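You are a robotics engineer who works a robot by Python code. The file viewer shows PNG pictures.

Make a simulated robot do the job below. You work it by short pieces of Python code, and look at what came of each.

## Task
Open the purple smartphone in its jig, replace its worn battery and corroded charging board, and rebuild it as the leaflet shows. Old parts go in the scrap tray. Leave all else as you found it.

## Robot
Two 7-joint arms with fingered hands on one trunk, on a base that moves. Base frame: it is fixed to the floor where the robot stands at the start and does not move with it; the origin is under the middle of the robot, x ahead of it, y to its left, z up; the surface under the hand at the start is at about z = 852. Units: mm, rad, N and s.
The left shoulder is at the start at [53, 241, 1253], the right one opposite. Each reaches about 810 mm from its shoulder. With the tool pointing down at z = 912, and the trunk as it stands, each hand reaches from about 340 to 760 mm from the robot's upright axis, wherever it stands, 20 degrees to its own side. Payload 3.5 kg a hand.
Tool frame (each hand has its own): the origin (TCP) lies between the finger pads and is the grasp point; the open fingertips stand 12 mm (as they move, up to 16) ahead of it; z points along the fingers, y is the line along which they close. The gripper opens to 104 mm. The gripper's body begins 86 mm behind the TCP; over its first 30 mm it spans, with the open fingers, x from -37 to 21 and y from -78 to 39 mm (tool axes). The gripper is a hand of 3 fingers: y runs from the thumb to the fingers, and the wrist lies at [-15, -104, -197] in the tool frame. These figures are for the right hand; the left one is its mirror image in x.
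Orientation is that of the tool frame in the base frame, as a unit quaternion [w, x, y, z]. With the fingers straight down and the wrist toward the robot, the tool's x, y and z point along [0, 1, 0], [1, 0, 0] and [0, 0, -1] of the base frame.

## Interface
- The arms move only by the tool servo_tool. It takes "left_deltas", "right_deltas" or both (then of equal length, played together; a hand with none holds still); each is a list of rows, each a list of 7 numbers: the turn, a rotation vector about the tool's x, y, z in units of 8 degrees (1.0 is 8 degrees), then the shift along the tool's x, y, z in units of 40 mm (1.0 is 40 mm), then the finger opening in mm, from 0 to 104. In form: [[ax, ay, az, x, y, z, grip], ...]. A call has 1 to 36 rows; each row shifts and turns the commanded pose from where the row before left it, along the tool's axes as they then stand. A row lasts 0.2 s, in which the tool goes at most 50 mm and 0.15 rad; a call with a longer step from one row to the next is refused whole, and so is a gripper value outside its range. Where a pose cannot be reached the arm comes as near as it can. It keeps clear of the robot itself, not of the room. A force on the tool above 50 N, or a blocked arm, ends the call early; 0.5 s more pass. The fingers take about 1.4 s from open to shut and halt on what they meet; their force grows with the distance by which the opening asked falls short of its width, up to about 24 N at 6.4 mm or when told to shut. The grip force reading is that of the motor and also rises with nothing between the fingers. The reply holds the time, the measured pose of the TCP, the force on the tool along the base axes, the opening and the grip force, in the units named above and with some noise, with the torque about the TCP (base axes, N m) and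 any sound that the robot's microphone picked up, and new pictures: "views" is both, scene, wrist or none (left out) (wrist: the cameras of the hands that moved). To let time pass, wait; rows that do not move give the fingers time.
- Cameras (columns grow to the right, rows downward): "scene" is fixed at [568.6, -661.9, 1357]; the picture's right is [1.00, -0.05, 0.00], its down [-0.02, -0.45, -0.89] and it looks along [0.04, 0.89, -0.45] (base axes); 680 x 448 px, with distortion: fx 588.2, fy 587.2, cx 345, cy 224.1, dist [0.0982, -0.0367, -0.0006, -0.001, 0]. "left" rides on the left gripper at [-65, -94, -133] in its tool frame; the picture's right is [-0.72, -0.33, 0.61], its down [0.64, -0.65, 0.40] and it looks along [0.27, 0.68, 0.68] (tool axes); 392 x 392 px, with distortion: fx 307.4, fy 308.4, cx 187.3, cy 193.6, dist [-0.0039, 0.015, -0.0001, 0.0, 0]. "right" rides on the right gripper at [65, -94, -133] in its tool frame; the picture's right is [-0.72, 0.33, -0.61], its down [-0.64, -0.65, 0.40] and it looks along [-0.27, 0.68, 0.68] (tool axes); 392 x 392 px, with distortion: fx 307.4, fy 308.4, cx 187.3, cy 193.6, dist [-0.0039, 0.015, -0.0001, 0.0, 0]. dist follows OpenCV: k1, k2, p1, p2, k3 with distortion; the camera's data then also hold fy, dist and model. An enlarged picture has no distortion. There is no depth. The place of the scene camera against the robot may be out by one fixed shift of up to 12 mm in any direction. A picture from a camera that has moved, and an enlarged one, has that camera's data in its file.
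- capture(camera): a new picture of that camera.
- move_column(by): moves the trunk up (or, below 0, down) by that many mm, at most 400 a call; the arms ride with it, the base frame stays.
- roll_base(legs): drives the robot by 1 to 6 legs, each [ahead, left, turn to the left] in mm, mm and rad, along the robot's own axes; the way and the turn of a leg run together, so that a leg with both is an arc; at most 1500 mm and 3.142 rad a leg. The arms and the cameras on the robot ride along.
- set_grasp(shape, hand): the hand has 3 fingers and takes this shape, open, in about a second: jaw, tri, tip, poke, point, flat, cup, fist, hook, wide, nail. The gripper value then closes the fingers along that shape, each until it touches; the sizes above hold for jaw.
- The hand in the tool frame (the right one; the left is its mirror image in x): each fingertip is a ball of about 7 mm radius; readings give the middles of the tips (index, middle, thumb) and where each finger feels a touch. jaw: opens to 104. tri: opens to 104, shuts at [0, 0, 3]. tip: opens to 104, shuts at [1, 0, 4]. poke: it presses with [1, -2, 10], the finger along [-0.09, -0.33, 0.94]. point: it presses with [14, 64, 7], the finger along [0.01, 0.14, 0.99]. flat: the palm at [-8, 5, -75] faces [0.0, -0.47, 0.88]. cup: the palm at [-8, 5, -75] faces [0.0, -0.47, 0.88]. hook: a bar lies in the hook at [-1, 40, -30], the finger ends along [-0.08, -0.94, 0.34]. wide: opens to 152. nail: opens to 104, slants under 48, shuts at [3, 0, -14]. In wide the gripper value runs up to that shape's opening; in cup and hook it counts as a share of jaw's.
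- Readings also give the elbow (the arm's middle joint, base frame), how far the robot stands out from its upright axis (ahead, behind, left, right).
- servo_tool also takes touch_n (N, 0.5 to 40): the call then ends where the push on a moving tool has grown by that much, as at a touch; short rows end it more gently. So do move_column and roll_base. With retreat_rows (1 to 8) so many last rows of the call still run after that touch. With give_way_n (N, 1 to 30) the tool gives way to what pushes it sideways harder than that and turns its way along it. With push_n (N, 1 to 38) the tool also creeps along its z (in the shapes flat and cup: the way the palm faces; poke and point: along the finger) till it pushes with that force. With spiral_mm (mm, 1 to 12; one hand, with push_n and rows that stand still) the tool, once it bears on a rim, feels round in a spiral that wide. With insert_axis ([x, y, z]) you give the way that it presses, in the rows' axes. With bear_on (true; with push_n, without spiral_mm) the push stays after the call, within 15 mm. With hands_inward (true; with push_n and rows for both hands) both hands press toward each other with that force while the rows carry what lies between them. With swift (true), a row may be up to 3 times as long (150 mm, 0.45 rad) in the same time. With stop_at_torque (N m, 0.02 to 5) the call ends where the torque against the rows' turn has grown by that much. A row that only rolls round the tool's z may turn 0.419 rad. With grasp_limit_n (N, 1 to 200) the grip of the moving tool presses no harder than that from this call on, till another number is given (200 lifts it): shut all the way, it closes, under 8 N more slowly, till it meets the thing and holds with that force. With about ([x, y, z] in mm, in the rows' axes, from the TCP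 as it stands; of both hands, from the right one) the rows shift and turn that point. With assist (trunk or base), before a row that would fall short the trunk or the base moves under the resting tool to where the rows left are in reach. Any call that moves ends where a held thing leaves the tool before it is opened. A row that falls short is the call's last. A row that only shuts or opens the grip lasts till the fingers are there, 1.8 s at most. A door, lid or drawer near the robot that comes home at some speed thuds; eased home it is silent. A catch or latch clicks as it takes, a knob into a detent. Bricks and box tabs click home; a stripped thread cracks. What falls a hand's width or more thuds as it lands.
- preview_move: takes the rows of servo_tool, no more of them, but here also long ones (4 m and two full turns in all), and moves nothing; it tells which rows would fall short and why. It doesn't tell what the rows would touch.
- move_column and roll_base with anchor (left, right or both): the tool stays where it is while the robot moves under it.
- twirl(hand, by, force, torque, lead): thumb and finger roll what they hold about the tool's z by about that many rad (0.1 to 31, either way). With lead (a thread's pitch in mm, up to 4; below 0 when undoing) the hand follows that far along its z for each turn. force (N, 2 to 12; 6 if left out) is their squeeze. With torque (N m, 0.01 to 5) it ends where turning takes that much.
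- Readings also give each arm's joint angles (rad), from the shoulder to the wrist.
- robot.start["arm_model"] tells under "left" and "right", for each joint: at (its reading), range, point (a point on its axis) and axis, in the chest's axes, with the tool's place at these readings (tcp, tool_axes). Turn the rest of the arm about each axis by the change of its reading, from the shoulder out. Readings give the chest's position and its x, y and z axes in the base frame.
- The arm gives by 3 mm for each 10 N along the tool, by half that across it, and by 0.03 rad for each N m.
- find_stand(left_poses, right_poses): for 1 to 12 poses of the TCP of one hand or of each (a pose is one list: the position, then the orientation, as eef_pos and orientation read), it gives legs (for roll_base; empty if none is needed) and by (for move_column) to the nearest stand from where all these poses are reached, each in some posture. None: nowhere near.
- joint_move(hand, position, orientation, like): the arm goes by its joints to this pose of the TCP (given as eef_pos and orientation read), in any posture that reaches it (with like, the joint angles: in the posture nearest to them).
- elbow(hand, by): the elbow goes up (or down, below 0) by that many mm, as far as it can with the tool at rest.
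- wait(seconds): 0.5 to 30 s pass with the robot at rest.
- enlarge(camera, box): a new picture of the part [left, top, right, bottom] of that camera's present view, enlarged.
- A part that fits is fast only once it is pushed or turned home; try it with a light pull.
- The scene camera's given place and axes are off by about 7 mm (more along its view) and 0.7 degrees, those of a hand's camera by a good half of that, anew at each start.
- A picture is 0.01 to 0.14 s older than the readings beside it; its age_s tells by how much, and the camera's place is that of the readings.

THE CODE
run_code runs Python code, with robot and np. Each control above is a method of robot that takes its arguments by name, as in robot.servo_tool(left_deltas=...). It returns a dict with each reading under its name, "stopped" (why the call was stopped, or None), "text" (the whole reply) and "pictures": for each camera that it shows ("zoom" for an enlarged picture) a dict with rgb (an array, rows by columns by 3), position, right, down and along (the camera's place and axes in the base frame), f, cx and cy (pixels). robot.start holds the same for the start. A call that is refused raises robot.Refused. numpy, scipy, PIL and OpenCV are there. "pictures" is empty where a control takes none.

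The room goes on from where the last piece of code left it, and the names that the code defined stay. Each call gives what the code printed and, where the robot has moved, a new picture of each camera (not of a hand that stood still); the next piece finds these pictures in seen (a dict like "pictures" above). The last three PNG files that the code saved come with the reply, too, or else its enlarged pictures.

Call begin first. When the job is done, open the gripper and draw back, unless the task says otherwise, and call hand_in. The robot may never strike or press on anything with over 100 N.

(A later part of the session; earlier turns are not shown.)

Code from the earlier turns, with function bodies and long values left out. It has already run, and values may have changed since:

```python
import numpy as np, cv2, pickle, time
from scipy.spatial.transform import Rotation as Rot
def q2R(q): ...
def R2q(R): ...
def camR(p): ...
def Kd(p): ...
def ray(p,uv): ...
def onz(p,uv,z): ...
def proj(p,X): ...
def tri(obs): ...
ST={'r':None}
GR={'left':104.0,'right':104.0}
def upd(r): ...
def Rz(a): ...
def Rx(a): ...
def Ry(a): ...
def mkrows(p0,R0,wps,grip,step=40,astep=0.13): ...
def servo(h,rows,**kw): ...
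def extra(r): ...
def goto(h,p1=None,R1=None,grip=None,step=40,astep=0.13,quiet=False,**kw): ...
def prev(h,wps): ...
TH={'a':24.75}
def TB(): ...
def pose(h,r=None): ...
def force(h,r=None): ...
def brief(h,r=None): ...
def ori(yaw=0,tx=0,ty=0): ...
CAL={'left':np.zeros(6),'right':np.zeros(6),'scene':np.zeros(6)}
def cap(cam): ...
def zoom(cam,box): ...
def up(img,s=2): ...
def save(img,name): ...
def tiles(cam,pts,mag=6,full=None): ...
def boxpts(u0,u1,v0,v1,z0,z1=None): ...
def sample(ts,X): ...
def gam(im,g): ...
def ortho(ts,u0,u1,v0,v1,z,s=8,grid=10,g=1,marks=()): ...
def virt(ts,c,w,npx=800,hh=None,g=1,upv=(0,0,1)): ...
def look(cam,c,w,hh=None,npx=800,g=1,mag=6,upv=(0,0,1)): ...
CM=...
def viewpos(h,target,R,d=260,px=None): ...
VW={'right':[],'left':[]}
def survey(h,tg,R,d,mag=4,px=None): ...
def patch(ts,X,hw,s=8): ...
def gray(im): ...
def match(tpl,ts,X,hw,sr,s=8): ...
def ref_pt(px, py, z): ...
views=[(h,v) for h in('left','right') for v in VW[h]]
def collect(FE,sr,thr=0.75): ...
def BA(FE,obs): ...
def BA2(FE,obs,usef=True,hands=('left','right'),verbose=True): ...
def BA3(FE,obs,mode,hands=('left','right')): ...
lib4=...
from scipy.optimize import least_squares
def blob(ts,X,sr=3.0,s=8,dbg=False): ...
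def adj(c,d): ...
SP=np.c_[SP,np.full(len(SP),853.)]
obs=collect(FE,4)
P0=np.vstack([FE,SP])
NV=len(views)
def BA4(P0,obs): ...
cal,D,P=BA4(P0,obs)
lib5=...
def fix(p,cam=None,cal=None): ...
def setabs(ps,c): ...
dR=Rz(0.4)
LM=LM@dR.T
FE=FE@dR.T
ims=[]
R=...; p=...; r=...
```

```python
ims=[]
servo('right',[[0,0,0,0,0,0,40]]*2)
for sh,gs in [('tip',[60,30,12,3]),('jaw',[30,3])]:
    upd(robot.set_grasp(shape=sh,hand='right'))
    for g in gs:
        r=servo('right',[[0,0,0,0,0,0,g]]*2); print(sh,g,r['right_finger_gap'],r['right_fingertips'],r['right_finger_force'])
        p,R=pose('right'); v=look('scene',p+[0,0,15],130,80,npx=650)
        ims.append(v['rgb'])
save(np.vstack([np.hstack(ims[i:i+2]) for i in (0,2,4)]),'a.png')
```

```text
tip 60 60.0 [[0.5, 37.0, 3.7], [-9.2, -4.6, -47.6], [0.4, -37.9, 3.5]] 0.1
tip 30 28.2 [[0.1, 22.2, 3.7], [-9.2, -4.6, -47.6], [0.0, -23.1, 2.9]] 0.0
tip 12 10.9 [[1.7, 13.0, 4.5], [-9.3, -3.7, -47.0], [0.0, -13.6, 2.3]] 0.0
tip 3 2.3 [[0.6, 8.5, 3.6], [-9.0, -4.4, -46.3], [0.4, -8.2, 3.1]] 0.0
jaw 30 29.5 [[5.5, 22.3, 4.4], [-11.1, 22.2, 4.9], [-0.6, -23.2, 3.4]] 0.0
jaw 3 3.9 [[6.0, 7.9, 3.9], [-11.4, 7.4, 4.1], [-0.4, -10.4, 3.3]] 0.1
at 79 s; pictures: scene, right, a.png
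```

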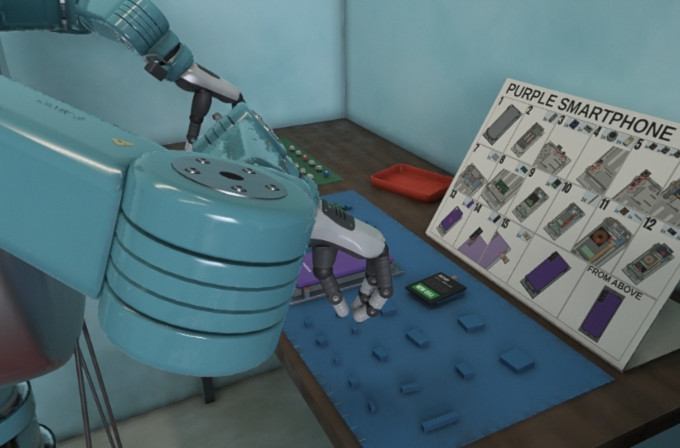

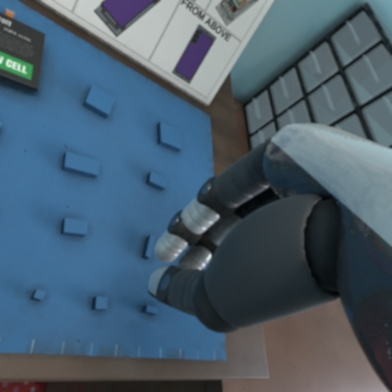

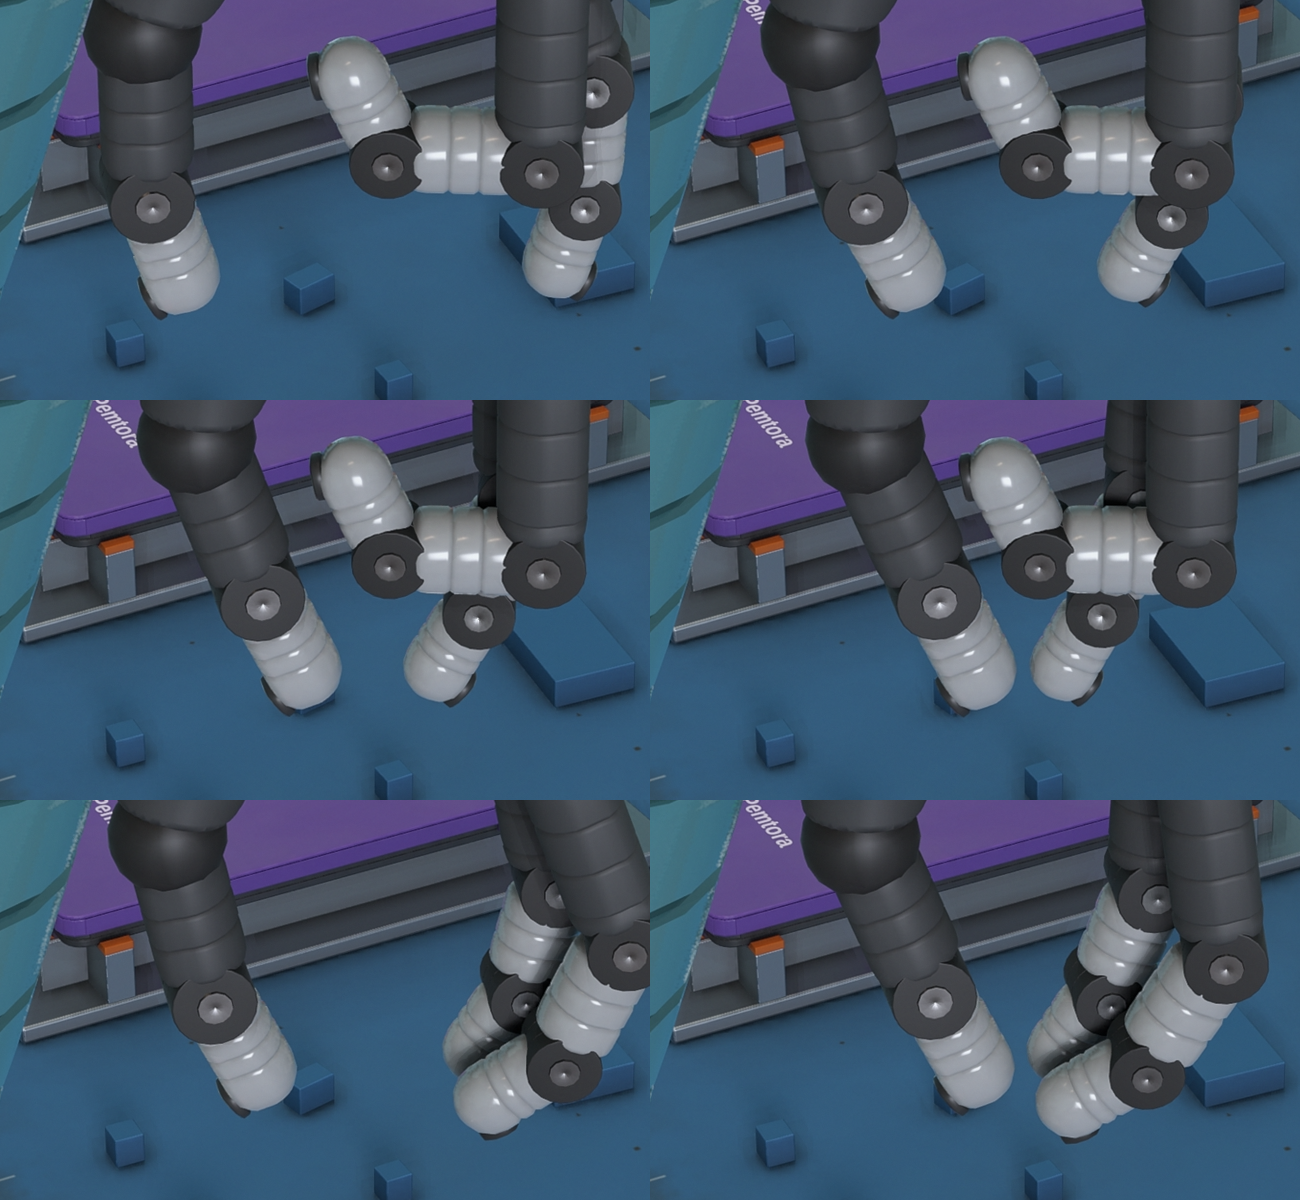

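```python
upd(robot.set_grasp(shape='tip',hand='right')); GR['right']=104.;GR['left']=104.
goto('right',[520,-330,1000],ori(20),grip=60)
sts=tiles('scene',boxpts(500,790,-270,-40,853,886),6); sf=cap('scene'); print(len(sts))
o3=[];
tplsrc=VW['left'][1]['ts']
for X in FE:
    tpl=gray(patch(tplsrc,X,10))[24:-24,24:-24]
    Y,sc=match(tpl,sts,X,7,22); print(None if Y is None else Y-X,sc)
    if sc>0.7:o3.append((X,proj(sf,Y)))
def pnp(c,o3,sig=(0.001,1.0)):
    X=np.array([o[0] for o in o3]); uv=np.array([o[1] for o in o3])
    def res(d):
        q=adj(c,d); return np.r_[((proj(q,X).reshape(-1,2)-uv)*np.linalg.norm(X-q['position'],axis=1)[:,None]/c['f']/0.05).ravel(),d[:3]/sig[0],d[3:]/sig[1]]
    s=least_squares(res,np.zeros(6),x_scale=[.003]*3+[1]*3,loss='soft_l1',f_scale=2)
    return adj(c,s.x),s.x,s.fun[:-6].reshape(-1,2)*0.05
c,d,r=pnp(sf,o3,(0.012,8)); setabs(sts+[sf],c); print(np.degrees(d[:3]),d[3:],r.std())
o3=[(X,uv) for X,uv in o3]
for X in LM:
    Y=blob(sts,X,2)
    if Y is not None: o3.append((X,proj(sf,Y))); print('blob',Y-X)
sf0=cap('scene'); c,d,r=pnp(sf0,o3,(0.012,8)); setabs(sts+[sf],c); print(np.degrees(d[:3]),d[3:],r.std())
R0=camR(fix(sf0,'scene',np.zeros(6))); CAL['scene']=np.r_[Rot.from_matrix(R0.T@camR(c)).as_rotvec(),R0.T@(c['position']-sf0['position'])]
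print(cap('scene')['position'],c['position'])
a=virt(sts,[640,-140,879],70,1000,35); b=virt(VW['right'][2]['ts'],[640,-140,879],70,1000,35,g=0.7)
save(np.vstack([a['rgb'],b['rgb']]),'a.png'); print(b['position'])
```

```text
right err [1.25 0.58 0.6 ] rot [-0.07  0.25 -0.25]
  >> right joints allow a turn about the tool's z of: [2.094, -3.665]
6
[2.09 7.52 0.  ] 0.30745628476142883
[ 9.48 -6.87  0.  ] 0.9450979828834534
[ 8.31 -7.44  0.  ] 0.9460458159446716
[ 8.46 -7.22  0.  ] 0.9566407203674316
[12.99 -5.6   0.  ] 0.9481555819511414
[13.18 -5.56  0.  ] 0.9253334999084473
[12.07 -5.91  0.  ] 0.962404727935791
[12.38 -5.8   0.  ] 0.9714078307151794
[0.89 0.33 0.03] [ -2.09   7.73 -14.55] 0.007843311862009128
blob [ 0.02 -0.03  0.  ]
blob [-0.01 -0.09  0.  ]
blob [-0.02  0.01  0.  ]
blob [0.   0.04 0.  ]
blob [-0.02 -0.1   0.  ]
blob [-0.05 -0.16  0.  ]
blob [ 0.01 -0.02  0.  ]
[0.9  0.33 0.04] [ -1.96   7.61 -14.71] 0.024610308768494318
[ 243.15 -829.84 1342.29] [ 243.15 -829.84 1342.29]
[ 632.71 -291.36 1061.31]
at 86 s; pictures: scene, right, a.png
```

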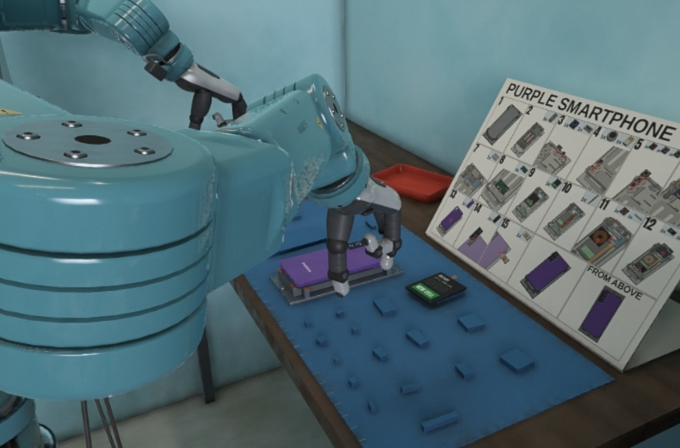

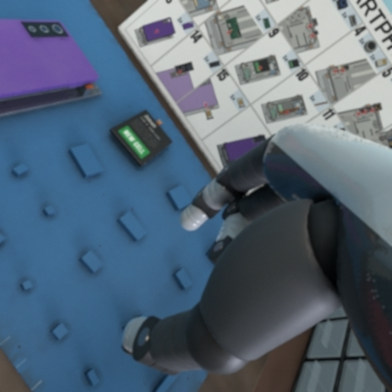

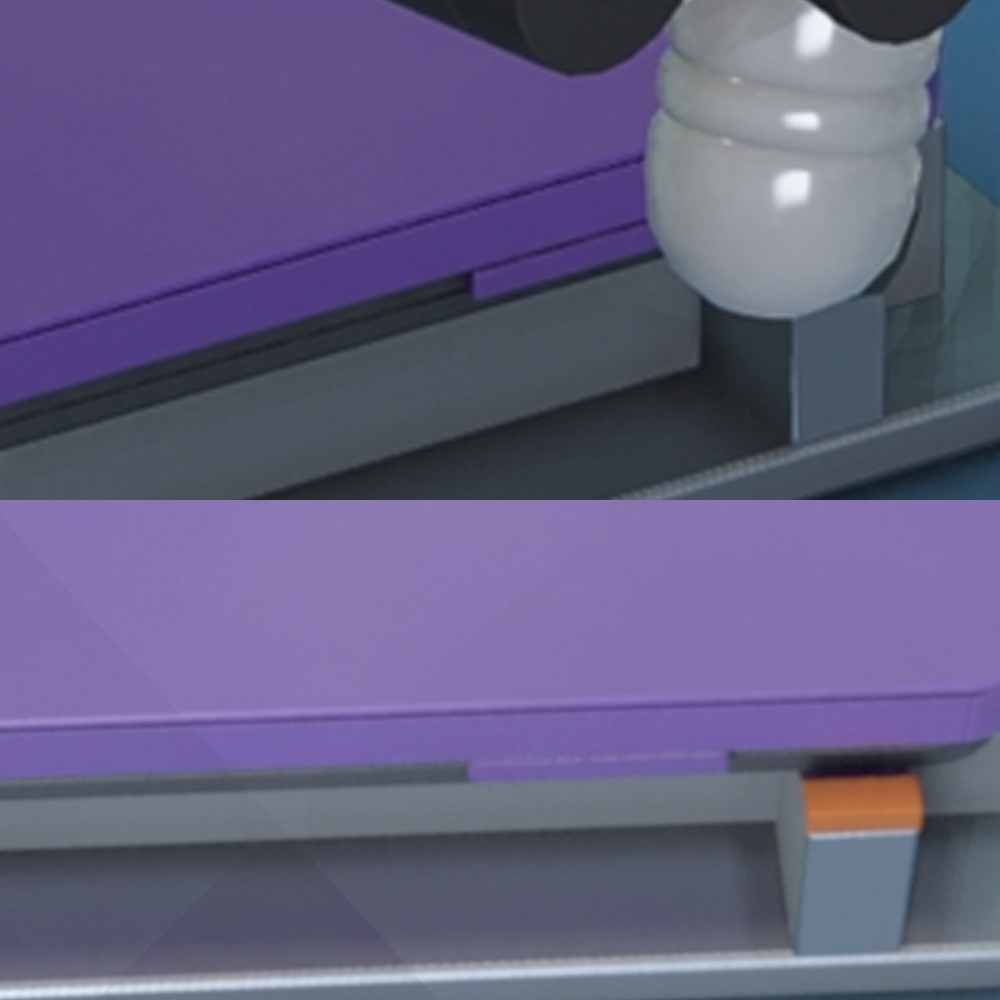

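```python
print('tray BL',tri([(a,(476,300)),(b,(470,283))]))
print('tray TL',tri([(a,(472,272)),(b,(469,262))]))
# plane tests
def onv(p,uv,vv):
    d=ray(p,uv); o=np.array(p['position']); t=(vv-o[1])/d[:,1]; return (o+d*t[:,None]).squeeze()
def onu(p,uv,uu):
    d=ray(p,uv); o=np.array(p['position']); t=(uu-o[0])/d[:,0]; return (o+d*t[:,None]).squeeze()
save(ortho(VW['left'][1]['ts'],505,690,-155,-50,884.4,s=5.5,grid=10),'b.png')
for vv in (-140.2,-139,-138):
    print(vv,'scene',onv(a,[(472,196),(472,207),(472,270),(476,300),(400,324)],vv)[:,[0,2]].ravel())
    print(vv,'right',onv(b,[(470,205),(470,213),(469,262),(470,283),(727,272),(400,284)],vv)[:,[0,2]].ravel())
print('clip',tri([(a,(795,441)),(b,(797,452))]),tri([(a,(882,417)),(b,(899,449))]))
```

```text
tray BL (array([ 637.92, -140.25,  875.66]), array([0.04, 0.04]))
tray TL (array([ 637.83, -139.97,  877.76]), array([0.04, 0.04]))
-140.2 scene [637.67 884.09 637.67 883.21 637.67 878.12 637.99 875.59 631.87 875.44]
-140.2 right [637.96 884.15 637.95 883.3  637.85 877.99 637.9  875.66 656.12 875.81 632.96 875.84]
-139 scene [638.36 883.29 638.36 882.41 638.35 877.31 638.67 874.78 632.54 874.63]
-139 right [638.   882.74 638.   881.88 637.89 876.54 637.94 874.18 656.31 874.34 632.96 874.36]
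-138 scene [638.93 882.63 638.93 881.74 638.92 876.64 639.25 874.1  633.11 873.95]
-138 right [638.04 881.57 638.03 880.71 637.92 875.32 637.98 872.95 656.46 873.11 632.96 873.14]
clip (array([ 661.93, -143.93,  858.88]), array([0.1, 0.1])) (array([ 669.55, -143.52,  858.33]), array([0., 0.]))
at 86 s; pictures: b.png
```

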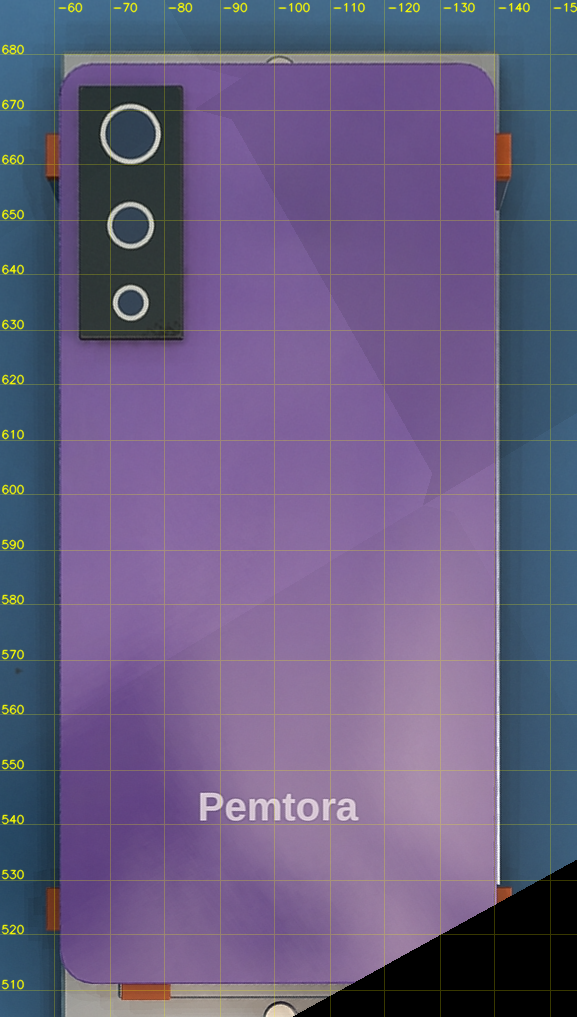

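```python
lib6 = r'''
def onv(p,uv,vv):
    d=ray(p,uv); o=np.array(p['position']); t=(vv-o[1])/d[:,1]; return (o+d*t[:,None]).squeeze()
def onu(p,uv,uu):
    d=ray(p,uv); o=np.array(p['position']); t=(uu-o[0])/d[:,0]; return (o+d*t[:,None]).squeeze()
def pnp(c,o3,sig=(0.001,1.0)):
    X=np.array([o[0] for o in o3]); uv=np.array([o[1] for o in o3])
    def res(d):
        q=adj(c,d); return np.r_[((proj(q,X).reshape(-1,2)-uv)*np.linalg.norm(X-q['position'],axis=1)[:,None]/c['f']/0.05).ravel(),d[:3]/sig[0],d[3:]/sig[1]]
    s=least_squares(res,np.zeros(6),x_scale=[.003]*3+[1]*3,loss='cauchy',f_scale=40)
    s=least_squares(res,s.x,x_scale=[.003]*3+[1]*3,loss='cauchy',f_scale=3)
    return adj(c,s.x),s.x,s.fun[:-6].reshape(-1,2)*0.05
def locate(h,full=None,ts=None,nmax=7,quiet=False):
    full=full or cap(h); o3=[]
    Xc=(LM-full['position'])@camR(full); uv=proj(full,LM); d=np.linalg.norm(Xc,axis=1)
    ok=(Xc[:,2]>50)&(np.abs(Xc[:,:2]/Xc[:,2:]).max(1)<0.7)&(uv.min(1)>8)&(uv.max(1)<384)
    f=full['rgb'].astype(float); cand=[]
    for i in np.where(ok)[0]:
        x,y=np.round(uv[i]).astype(int); pt=f[y-3:y+4,x-3:x+4].reshape(-1,3)
        if (pt[:,2]>1.3*pt[:,0]).mean()>0.85 and (pt[:,1]>1.15*pt[:,0]).mean()>0.85: cand.append(i)
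    zs=list(ts) if ts else []; got=[]
    while cand and (len(o3)<nmax or ts):
        sc=[ (min([np.linalg.norm(uv[i]-uv[j]) for j in got]+[120]))/d[i]**1.5 for i in cand]
        i=cand.pop(int(np.argmax(sc)))
        cov=any(((proj(z,boxpts(LM[i,0]-7,LM[i,0]+7,LM[i,1]-7,LM[i,1]+7,LM[i,2])).min()>0) and (proj(z,boxpts(LM[i,0]-7,LM[i,0]+7,LM[i,1]-7,LM[i,1]+7,LM[i,2])).max()<391)) for z in zs)
        if not cov and not ts:
            x,y=np.clip(uv[i]-39,0,392-78); zs.append(zoom(h,[x,y,x+78,y+78]))
        Y=blob(zs,LM[i],3.5)
        if Y is not None: o3.append((LM[i],proj(full,Y))); got.append(i)
    if len(o3)<2:
        print('locate: only',len(o3),'landmarks')
        if not o3: return full,None
    c,dd,r=pnp(full,o3)
    setabs([full]+(ts or []),c)
    if not quiet: print('locate',h,'n',len(o3),'d',dd[3:],'rot',np.degrees(dd[:3]),'res',np.round(np.abs(r).max(),2))
    return full,len(o3)
def toolfrom(h,full):
    o,R=MT[h]; Rt=camR(full)@R.T; return full['position']-Rt@o,Rt
def where(h,quiet=True,**kw):
    full,n=locate(h,quiet=quiet,**kw); p,R=toolfrom(h,full); LAST[h]=full
    return p,R,n
LAST={}
def findblobs(ts,u0,u1,v0,v1,z=853.05,s=4):
    im=ortho(ts,u0,u1,v0,v1,z,s=s,grid=0); g=np.log(im[...,2].astype(np.float32)+5)
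    D=cv2.GaussianBlur(g,(0,0),1.2*s)-cv2.GaussianBlur(g,(0,0),0.35*s)
    mx=(D==cv2.dilate(D,np.ones((21,21))))&(D>0.08); f=cv2.blur(im,(15,15)).astype(float); mx&=(f[...,2]>1.3*f[...,0])&(f[...,1]>1.15*f[...,0])
    out=[]
    for y,x in zip(*np.where(mx)):
        Y=blob(ts,np.array([u1-(y+.5)/s,v1-(x+.5)/s,z]),1.5)
        if Y is not None: out.append(Y)
    return np.array(out)
'''
open('lib6.py','w').write(lib6); exec(lib6)
MT={}
for h in('left','right'):
    Rs=Rot.from_matrix([ (dR@v['pose'][1]).T@camR(fix(v['full']['raw'],h,np.zeros(6))) for v in VW[h]]).mean().as_matrix()
    MT[h]=(CM[h][0]+Rs@CAL[h][3:],Rs@Rot.from_rotvec(CAL[h][:3]).as_matrix()); print(h,MT[h][0])
SV={}
def surv(name,h,tg,R,d,px,box,mag=4):
    goto(h,viewpos(h,tg,R,d,px),R,quiet=True); extra(ST['r']); upd(robot.wait(seconds=0.5))
    full=cap(h); ts=tiles(h,boxpts(*box,853,870),mag,full); locate(h,full,ts); SV[name]=dict(full=full,ts=ts); print(toolfrom(h,full)[0]-pose(h)[0]); return ts
ts=surv('L1','left',[640,40,853],ori(-15,20,-10),400,(270,170),(470,790,-130,230))
save(ortho(ts,460,800,-130,240,853,s=3,grid=20),'a.png')
ts=surv('R1','right',[600,-280,853],ori(15,20,10),400,(105,170),(470,790,-480,-120))
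save(ortho(ts,460,800,-490,-120,853,s=3,grid=20),'b.png')
```

```text
left [ -62.33  -87.8  -131.45]
right [  63.88  -85.33 -130.7 ]
  >> left joints allow a turn about the tool's z of: [1.745, -2.269]
locate left n 5 d [-0.9   1.47 -0.07] rot [-0.07 -0.08 -0.05] res 0.06
[-1.6   0.71 -0.36]
  >> right joints allow a turn about the tool's z of: [2.618, -1.745]
locate right n 6 d [-0.77  0.03  0.51] rot [-0.02  0.    0.03] res 0.08
[ 1.07 -0.05  0.32]
at 97 s; pictures: scene, right, left, a.png, b.png
```

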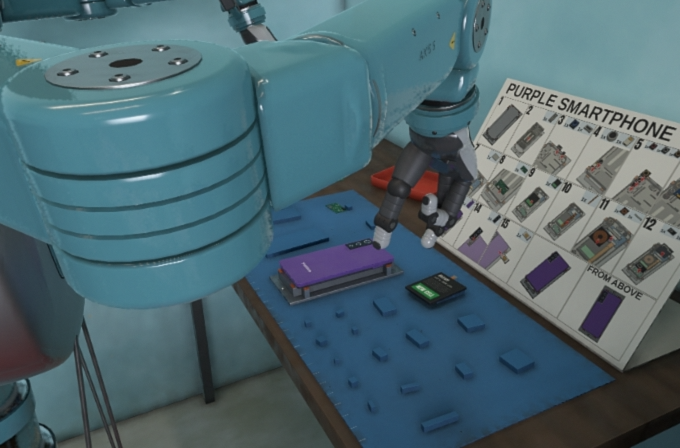

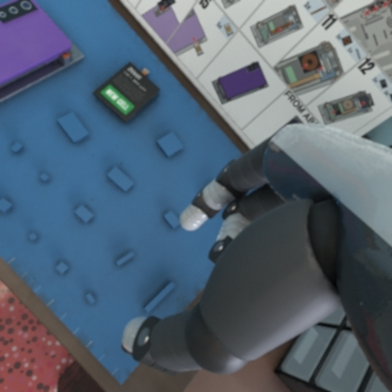

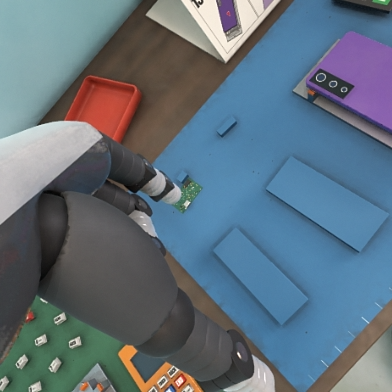

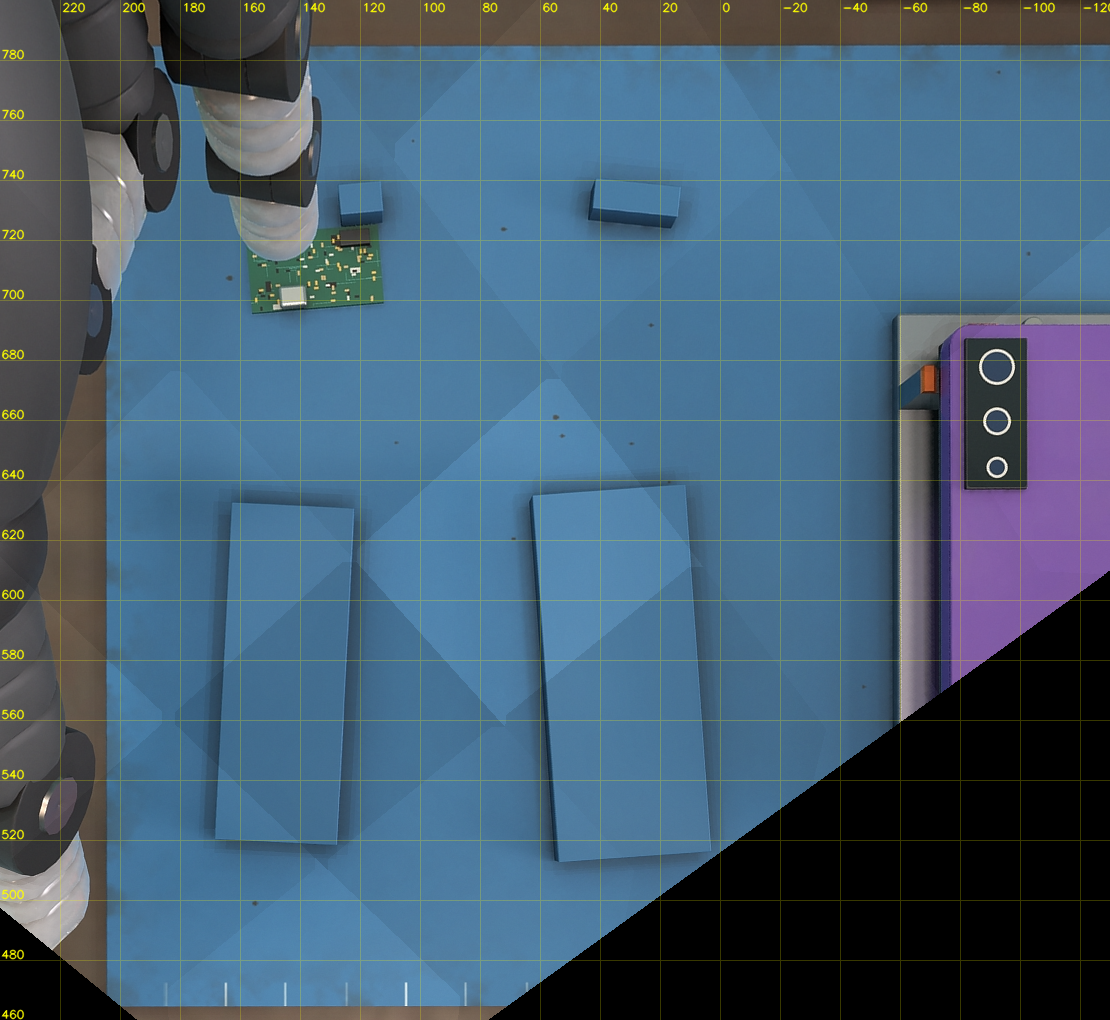

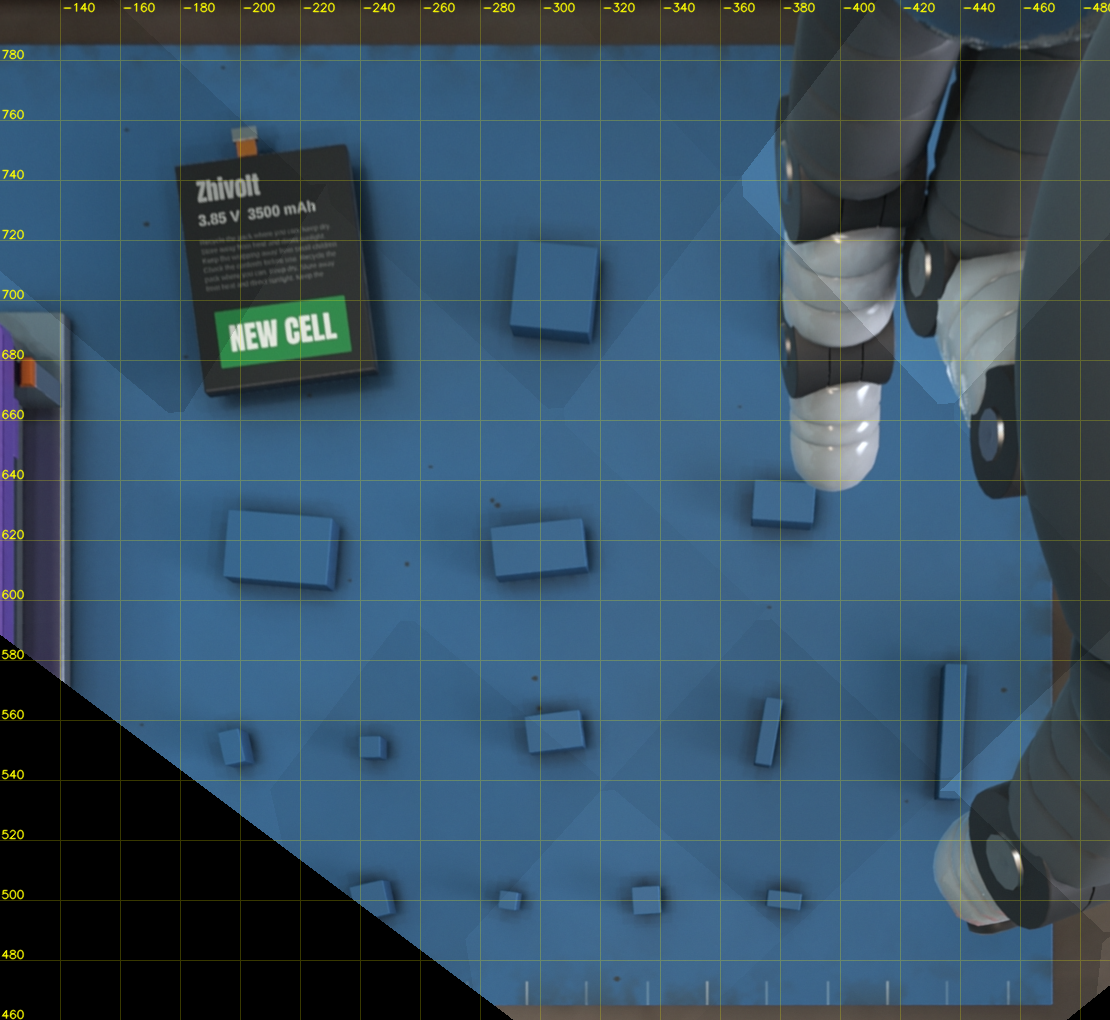

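```python
def addlm(ts,box):
    global LM
    B=findblobs(ts,*box); n=0
    for X in B:
        dd=np.linalg.norm(B-X,axis=1)
        if np.linalg.norm(LM-X,axis=1).min()>3 and (dd<9).sum()==1: LM=np.vstack([LM,X]); n+=1; print(X[:2],end=' ')
    print('added',n)
addlm(SV['L1']['ts'],(475,775,-55,200)); addlm(SV['R1']['ts'],(475,775,-465,-150))
ts=surv('L2','left',[700,120,853],ori(0,-5,0),290,(270,130),(640,780,0,200),mag=6)
a=virt(ts,[710,135,857],80,800,60); b=look('scene',[710,135,857],80,60,800)
save(np.vstack([a['rgb'],b['rgb']]),'a.png')
```

```text
[752.97 102.3 ] [723.55  72.12] [709.71 144.01] [707.25 163.43] [691.56  22.96] [652.4 107.9] [652.08  29.49] [639.11  17.  ] [620.39  68.8 ] [498.89 155.02] added 10
[ 679.93 -383.06] [ 668.24 -223.18] [ 664.39 -366.62] [ 644.37 -263.56] [ 597.56 -376.42] [ 573.87 -298.33] [ 569.94 -454.6 ] [ 563.73 -299.76] [ 532.87 -422.21] added 9
  >> left joints allow a turn about the tool's z of: [0.698, -2.094]
locate left n 4 d [ 0.31  0.7  -0.6 ] rot [ 0.09 -0.02  0.01] res 0.05
[-1.43 -0.46 -0.07]
at 104 s; pictures: scene, left, a.png
```

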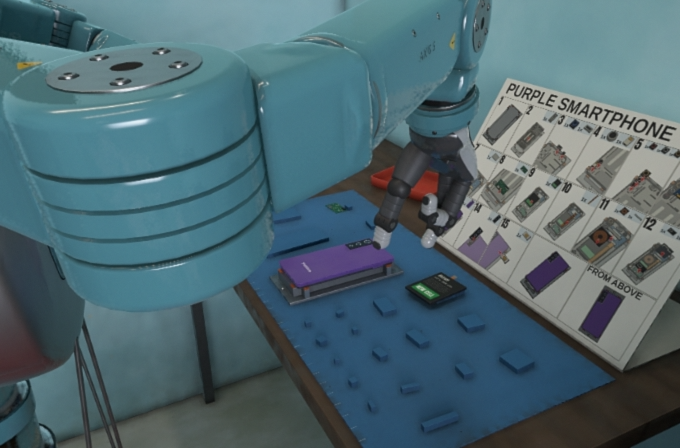

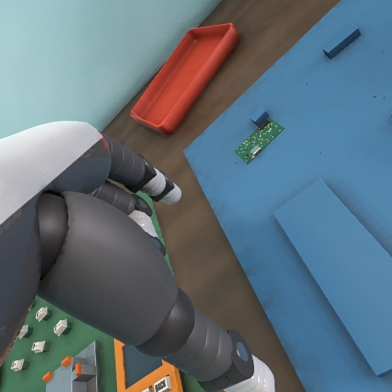

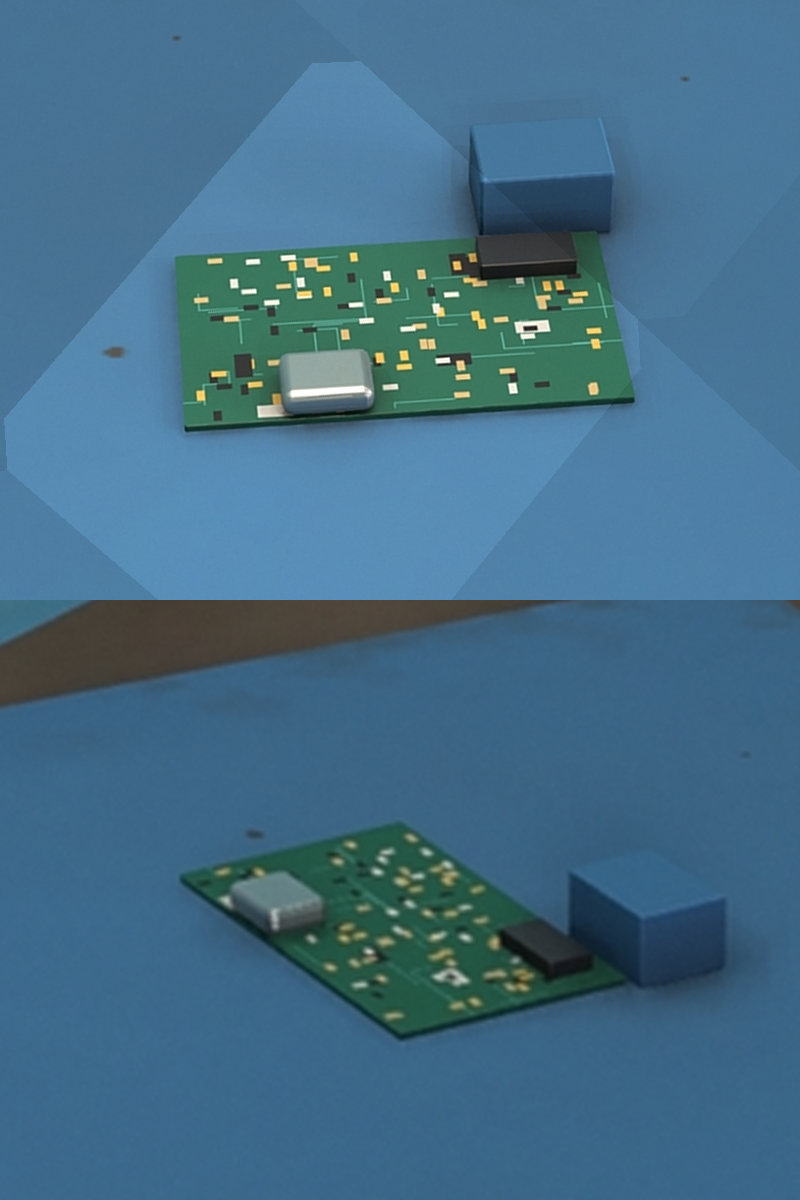

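```python
LM=LM[np.linalg.norm(LM[:,:2]-[709.71,144.01],axis=1)>1]; LM=LM[np.linalg.norm(LM[:,:2]-[679.93,-383.06],axis=1)>1]
for n,pa,pb in [('NL',(185,427),(180,278)),('NR',(635,398),(401,434)),('FL',(175,256),(401,222)),('FR',(597,232),(624,378)),('block NR top',(613,173),(641,318)),('block NL top',(481,178),(569,269)),('block NR bot',(610,231),(640,385)),('conn NR',(576,262),(549,362)),('conn NL',(480,266),(500,329))]:
    print(n,*tri([(a,pa),(b,pb)]))
save(ortho(ts,685,745,100,170,853.9,s=12,grid=5),'a.png')
```

```text
NL [695.41 155.97 853.59] [0.14 0.14]
NR [698.93 112.11 853.8 ] [0.25 0.25]
FL [721.25 158.13 853.87] [0.18 0.18]
FR [724.55 114.16 853.93] [0.16 0.16]
block NR top [725.66 112.74 860.83] [0.15 0.15]
block NL top [724.62 126.41 860.94] [0.01 0.01]
block NR bot [725.52 112.73 853.44] [0.3 0.3]
conn NR [717.5  116.87 855.85] [0.29 0.29]
conn NL [717.03 126.69 855.64] [0.14 0.14]
at 104 s; pictures: a.png
```

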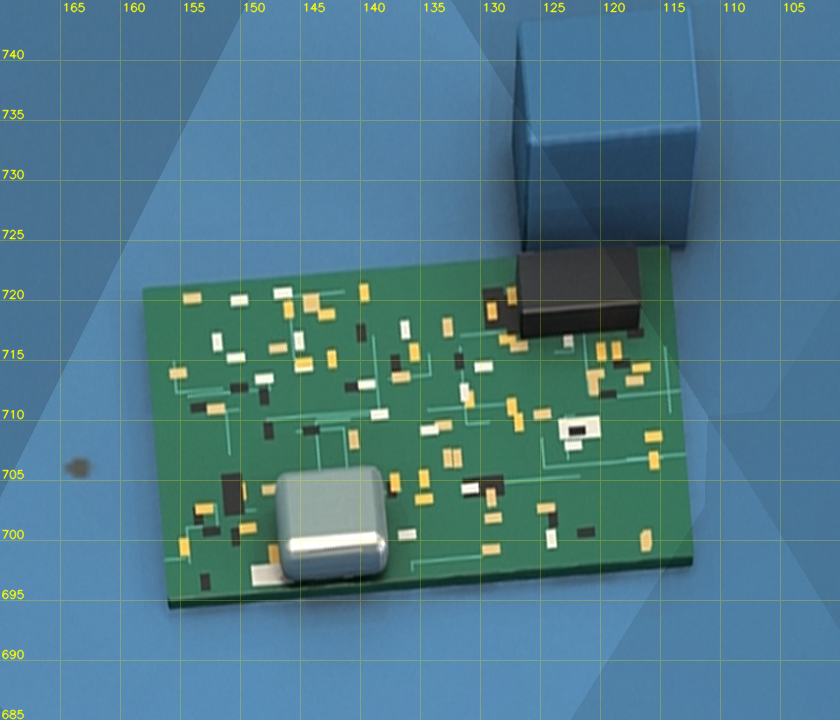

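```python
goto('right',[520,-290,1130],ori(10))
goto('left',[560,60,980],ori(-40)); upd(robot.set_grasp(shape='jaw',hand='left')); GR['left']=104.
goto('left',[594.8,-100.6,915],ori(-90),grip=95); upd(robot.wait(seconds=0.5))
p,R,n=where('left',quiet=False); print(p,pose('left')[0],np.degrees(Rot.from_matrix(R@ori(-90).T).as_rotvec()))
print(ST['r']['left_fingertips'],ST['r']['left_finger_gap'])
def draw_tips(v,h,p,R,r=None,rad=7.5):
    r=r or ST['r']; im=v['rgb'].copy()
    for t in r[h+'_fingertips']:
        X=p+R@np.array(t); uv=proj(v,X); rr=rad*v['f']/np.dot(X-v['position'],v['along'])
        cv2.circle(im,(int(uv[0]*8),int(uv[1]*8)),int(rr*8),(255,0,0),1,cv2.LINE_AA,3)
    return im
v=look('scene',p+[0,0,-10],130,100,900); save(draw_tips(v,'left',p,R),'a.png')
```

```text
right err [-0.22  0.76 -0.7 ] rot [-0.2  -0.3  -0.04]
  >> right joints allow a turn about the tool's z of: [2.443, -3.84]
left err [ 0.42 -2.12 -0.1 ] rot [-0.11 -0.03  0.38]
  >> left joints allow a turn about the tool's z of: [3.316, -2.443]
left err [-1.57  2.04 -1.3 ] rot [ 0.    0.   -0.34]
  >> left joints allow a turn about the tool's z of: [0.524, -2.793]
locate left n 7 d [ 0.05 -0.37 -0.24] rot [-0.03  0.03 -0.03] res 0.08
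[591.91 -98.41 914.32] [593.27 -98.25 913.8 ] [-0.03 -0.02 -0.3 ]
[[-5.6, 50.1, 5.6], [11.0, 54.8, 4.6], [-0.1, -55.6, 2.6]] 96.3
at 113 s; pictures: scene, right, left, a.png
```

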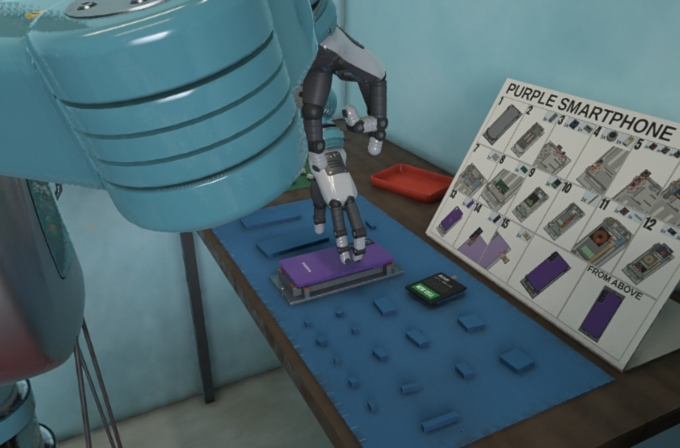

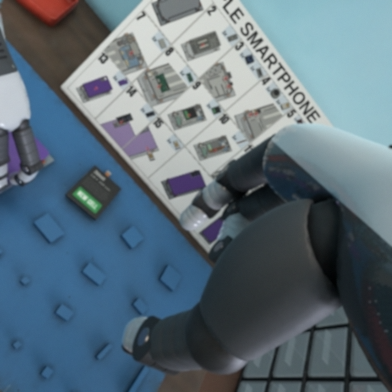

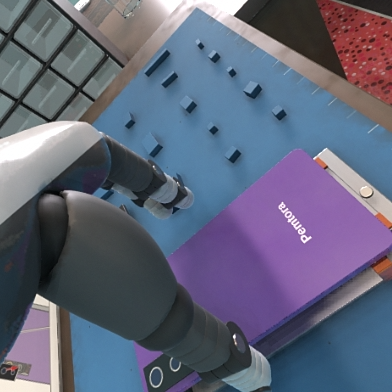

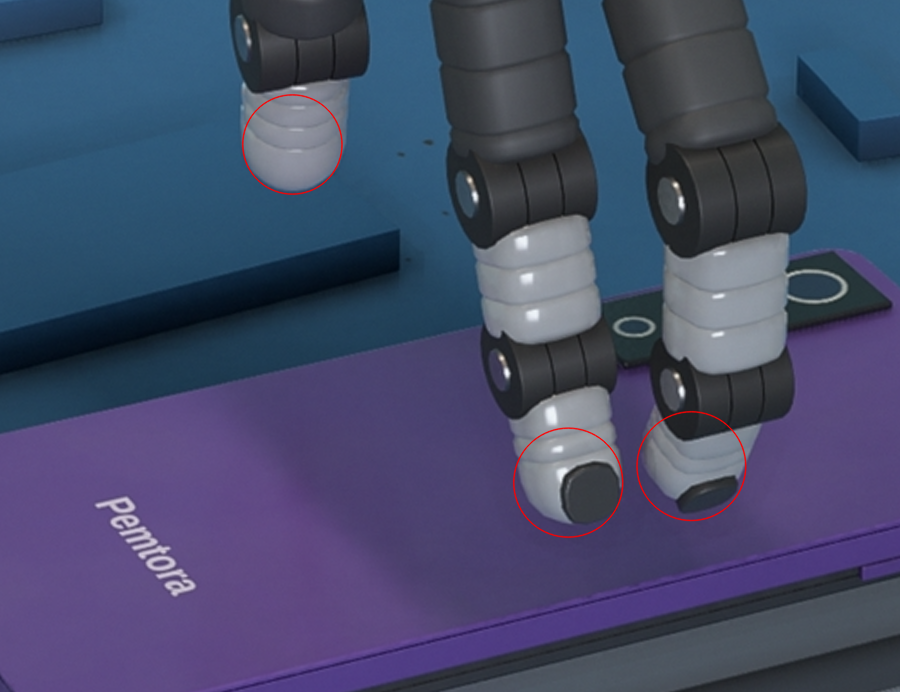

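```python
lib7 = r'''
def rel(h,d,dR=None,grip=None,step=40,astep=0.13,R=None,**kw):
    R0=pose(h)[1] if R is None else R
    R1=R0 if dR is None else dR@R0
    return servo(h,mkrows(np.zeros(3),R0,[(np.array(d,float),R1)],GR[h] if grip is None else grip,step,astep),**kw)
def still(h,n=2,grip=None,**kw):
    return servo(h,[[0,0,0,0,0,0,GR[h] if grip is None else grip]]*n,**kw)
def fine(h,p1,R1,tol=0.35,it=4,quiet=False,nmax=6):
    p1=np.array(p1,float)
    for i in range(it+1):
        p,R,n=where(h,nmax=nmax); e=p1-p; er=np.degrees(Rot.from_matrix(R1@R.T).as_rotvec())
        if not quiet: print(' fine',h,'n',n,'e',e,'er',er)
        if (np.abs(e).max()<tol and np.abs(er).max()<0.35) or i==it or n is None: break
        rows=mkrows(p,R,[(p1,R1)],GR[h]); rows+=[[0,0,0,0,0,0,GR[h]]]*1
        servo(h,rows)
    return p,R
def tch(h,r=None):
    r=r or ST['r']; return {k:v for k,v in r.items() if k.startswith(h) and 'touch' in k}
'''
open('lib7.py','w').write(lib7); exec(lib7)
fine('left',[592.5,-100.6,905],ori(-90))
r=rel('left',[0,0,-22],step=5,touch_n=3); brief('left'); extra(r)
fine('left',[592.5,-100.6,883.2],ori(-90))
p,R,n=where('left'); v=look('scene',p+[0,0,-10],130,100,900); save(draw_tips(v,'left',p,R),'a.png')
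```

```text
fine left n 6 e [ 0.59 -2.19 -9.34] er [0.02 0.01 0.3 ]
 fine left n 6 e [-0.33 -0.35 -0.09] er [ 0.04 -0.02  0.3 ]
left p [ 592.54 -100.34  883.8 ] F [0.16 0.36 0.4 ] gap 96.3 gf 0.0 t 114.8
  >> left joints allow a turn about the tool's z of: [0.524, -0.349]
 fine left n 6 e [ 0.32 -0.04 -0.07] er [0.04 0.01 0.3 ]
at 115 s; pictures: scene, left, a.png
```

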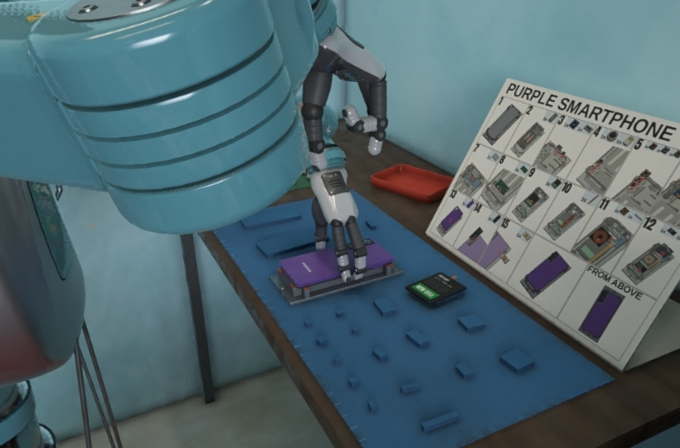

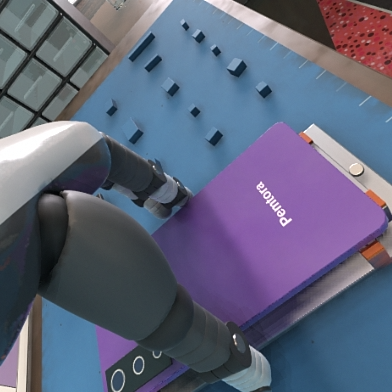

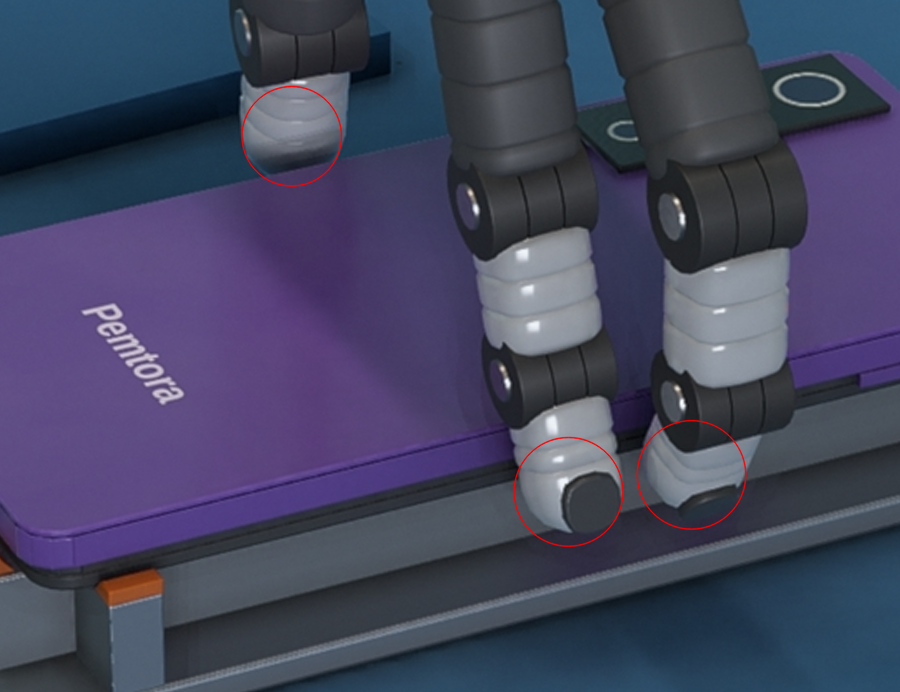

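```python
rel('left',[0,0,0.7])
r=still('left',2,grip=60,grasp_limit_n=18); r=still('left',3); brief('left'); extra(r); print(r['left_fingertips'],tch('left'))
for i in range(6):
    rel('left',[0,0,1]); extra(ST['r']); r=still('left',2); brief('left'); extra(r)
    if force('left')[2]<-12: break
v=look('scene',[595,-100,885],200,110,1100); save(v['rgb'],'a.png')
```

```text
left p [ 593.94 -100.64  884.7 ] F [0.32 2.37 0.03] gap 78.8 gf 18.7 t 117.2
  >> left_touch: [[-6.0, 40.1, 4.0], [10.6, 40.2, 4.4], [-0.1, -39.1, 3.0]] | left joints allow a turn about the tool's z of: [0.524, -0.349]
[[-7.2, 45.0, 5.3], [11.5, 45.6, 4.4], [-0.3, -44.2, 3.5]] {'left_touch': [[-6.0, 40.1, 4.0], [10.6, 40.2, 4.4], [-0.1, -39.1, 3.0]]}
  >> left_touch: [[-6.6, 40.1, 4.5], [11.3, 39.9, 4.3], [-0.2, -39.7, 3.4]] | left joints allow a turn about the tool's z of: [0.524, -0.349]
left p [ 593.94 -100.64  884.7 ] F [0.43 2.16 0.15] gap 78.8 gf 17.8 t 118.0
  >> left_touch: [[-6.1, 40.5, 4.3], [10.7, 40.6, 3.8], [-0.2, -39.2, 3.0]] | left joints allow a turn about the tool's z of: [0.524, -0.349]
  >> left_touch: [[-5.5, 39.7, 4.9], [11.3, 39.8, 4.5], [0.3, -39.4, 2.6]] | left joints allow a turn about the tool's z of: [0.524, -0.349]
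left p [ 593.58 -100.7   885.1 ] F [ 1.47  1.46 -1.92] gap 78.9 gf 17.9 t 119.0
  >> left_touch: [[-5.6, 40.4, 5.1], [10.4, 40.0, 3.7], [-0.4, -38.7, 3.0]] | left joints allow a turn about the tool's z of: [0.524, -0.349]
  >> left_touch: [[-6.2, 40.0, 4.0], [11.1, 41.3, 3.5], [-0.1, -38.8, 3.1]] | left joints allow a turn about the tool's z of: [0.524, -0.349]
left p [595.25 -99.69 884.4 ] F [ 0.8   0.77 -4.44] gap 79.4 gf 18.4 t 119.8
  >> left_touch: [[-5.8, 40.1, 3.5], [11.1, 41.1, 4.6], [-0.1, -38.9, 2.6]] | left joints allow a turn about the tool's z of: [0.524, -0.349]
  >> left_touch: [[-5.1, 40.0, 4.0], [10.5, 40.3, 4.0], [-0.9, -39.3, 2.6]] | left joints allow a turn about the tool's z of: [0.524, -0.349]
left p [595.16 -99.88 884.5 ] F [ 0.25  1.91 -5.53] gap 79.3 gf 17.9 t 120.6
  >> left_touch: [[-6.2, 39.6, 4.6], [11.7, 40.4, 4.4], [-0.3, -39.4, 2.8]] | left joints allow a turn about the tool's z of: [0.524, -0.349]
  >> left_touch: [[-4.6, 40.6, 3.9], [10.5, 39.9, 3.8], [0.1, -39.8, 2.6]] | left joints allow a turn about the tool's z of: [0.524, -0.349]
left p [ 595.11 -100.73  885.2 ] F [ 1.15  1.03 -6.76] gap 78.3 gf 18.3 t 121.4
  >> left_touch: [[-5.1, 40.4, 3.5], [11.2, 39.5, 3.8], [0.0, -38.6, 4.5]] | left joints allow a turn about the tool's z of: [0.524, -0.349]
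  >> left_touch: [[-4.5, 41.2, 4.9], [11.2, 39.8, 4.2], [0.0, -39.1, 3.6]] | left joints allow a turn about the tool's z of: [0.524, -0.349]
left p [ 593.89 -100.51  890.1 ] F [ 0.86  0.33 -2.08] gap 78.3 gf 17.9 t 123.0
  >> left_touch: [[-4.9, 41.1, 4.5], [10.3, 41.3, 4.3], [-0.3, -39.2, 3.8]] | left joints allow a turn about the tool's z of: [0.524, -0.349] | heard: pop
at 123 s; pictures: scene, left, a.png
```

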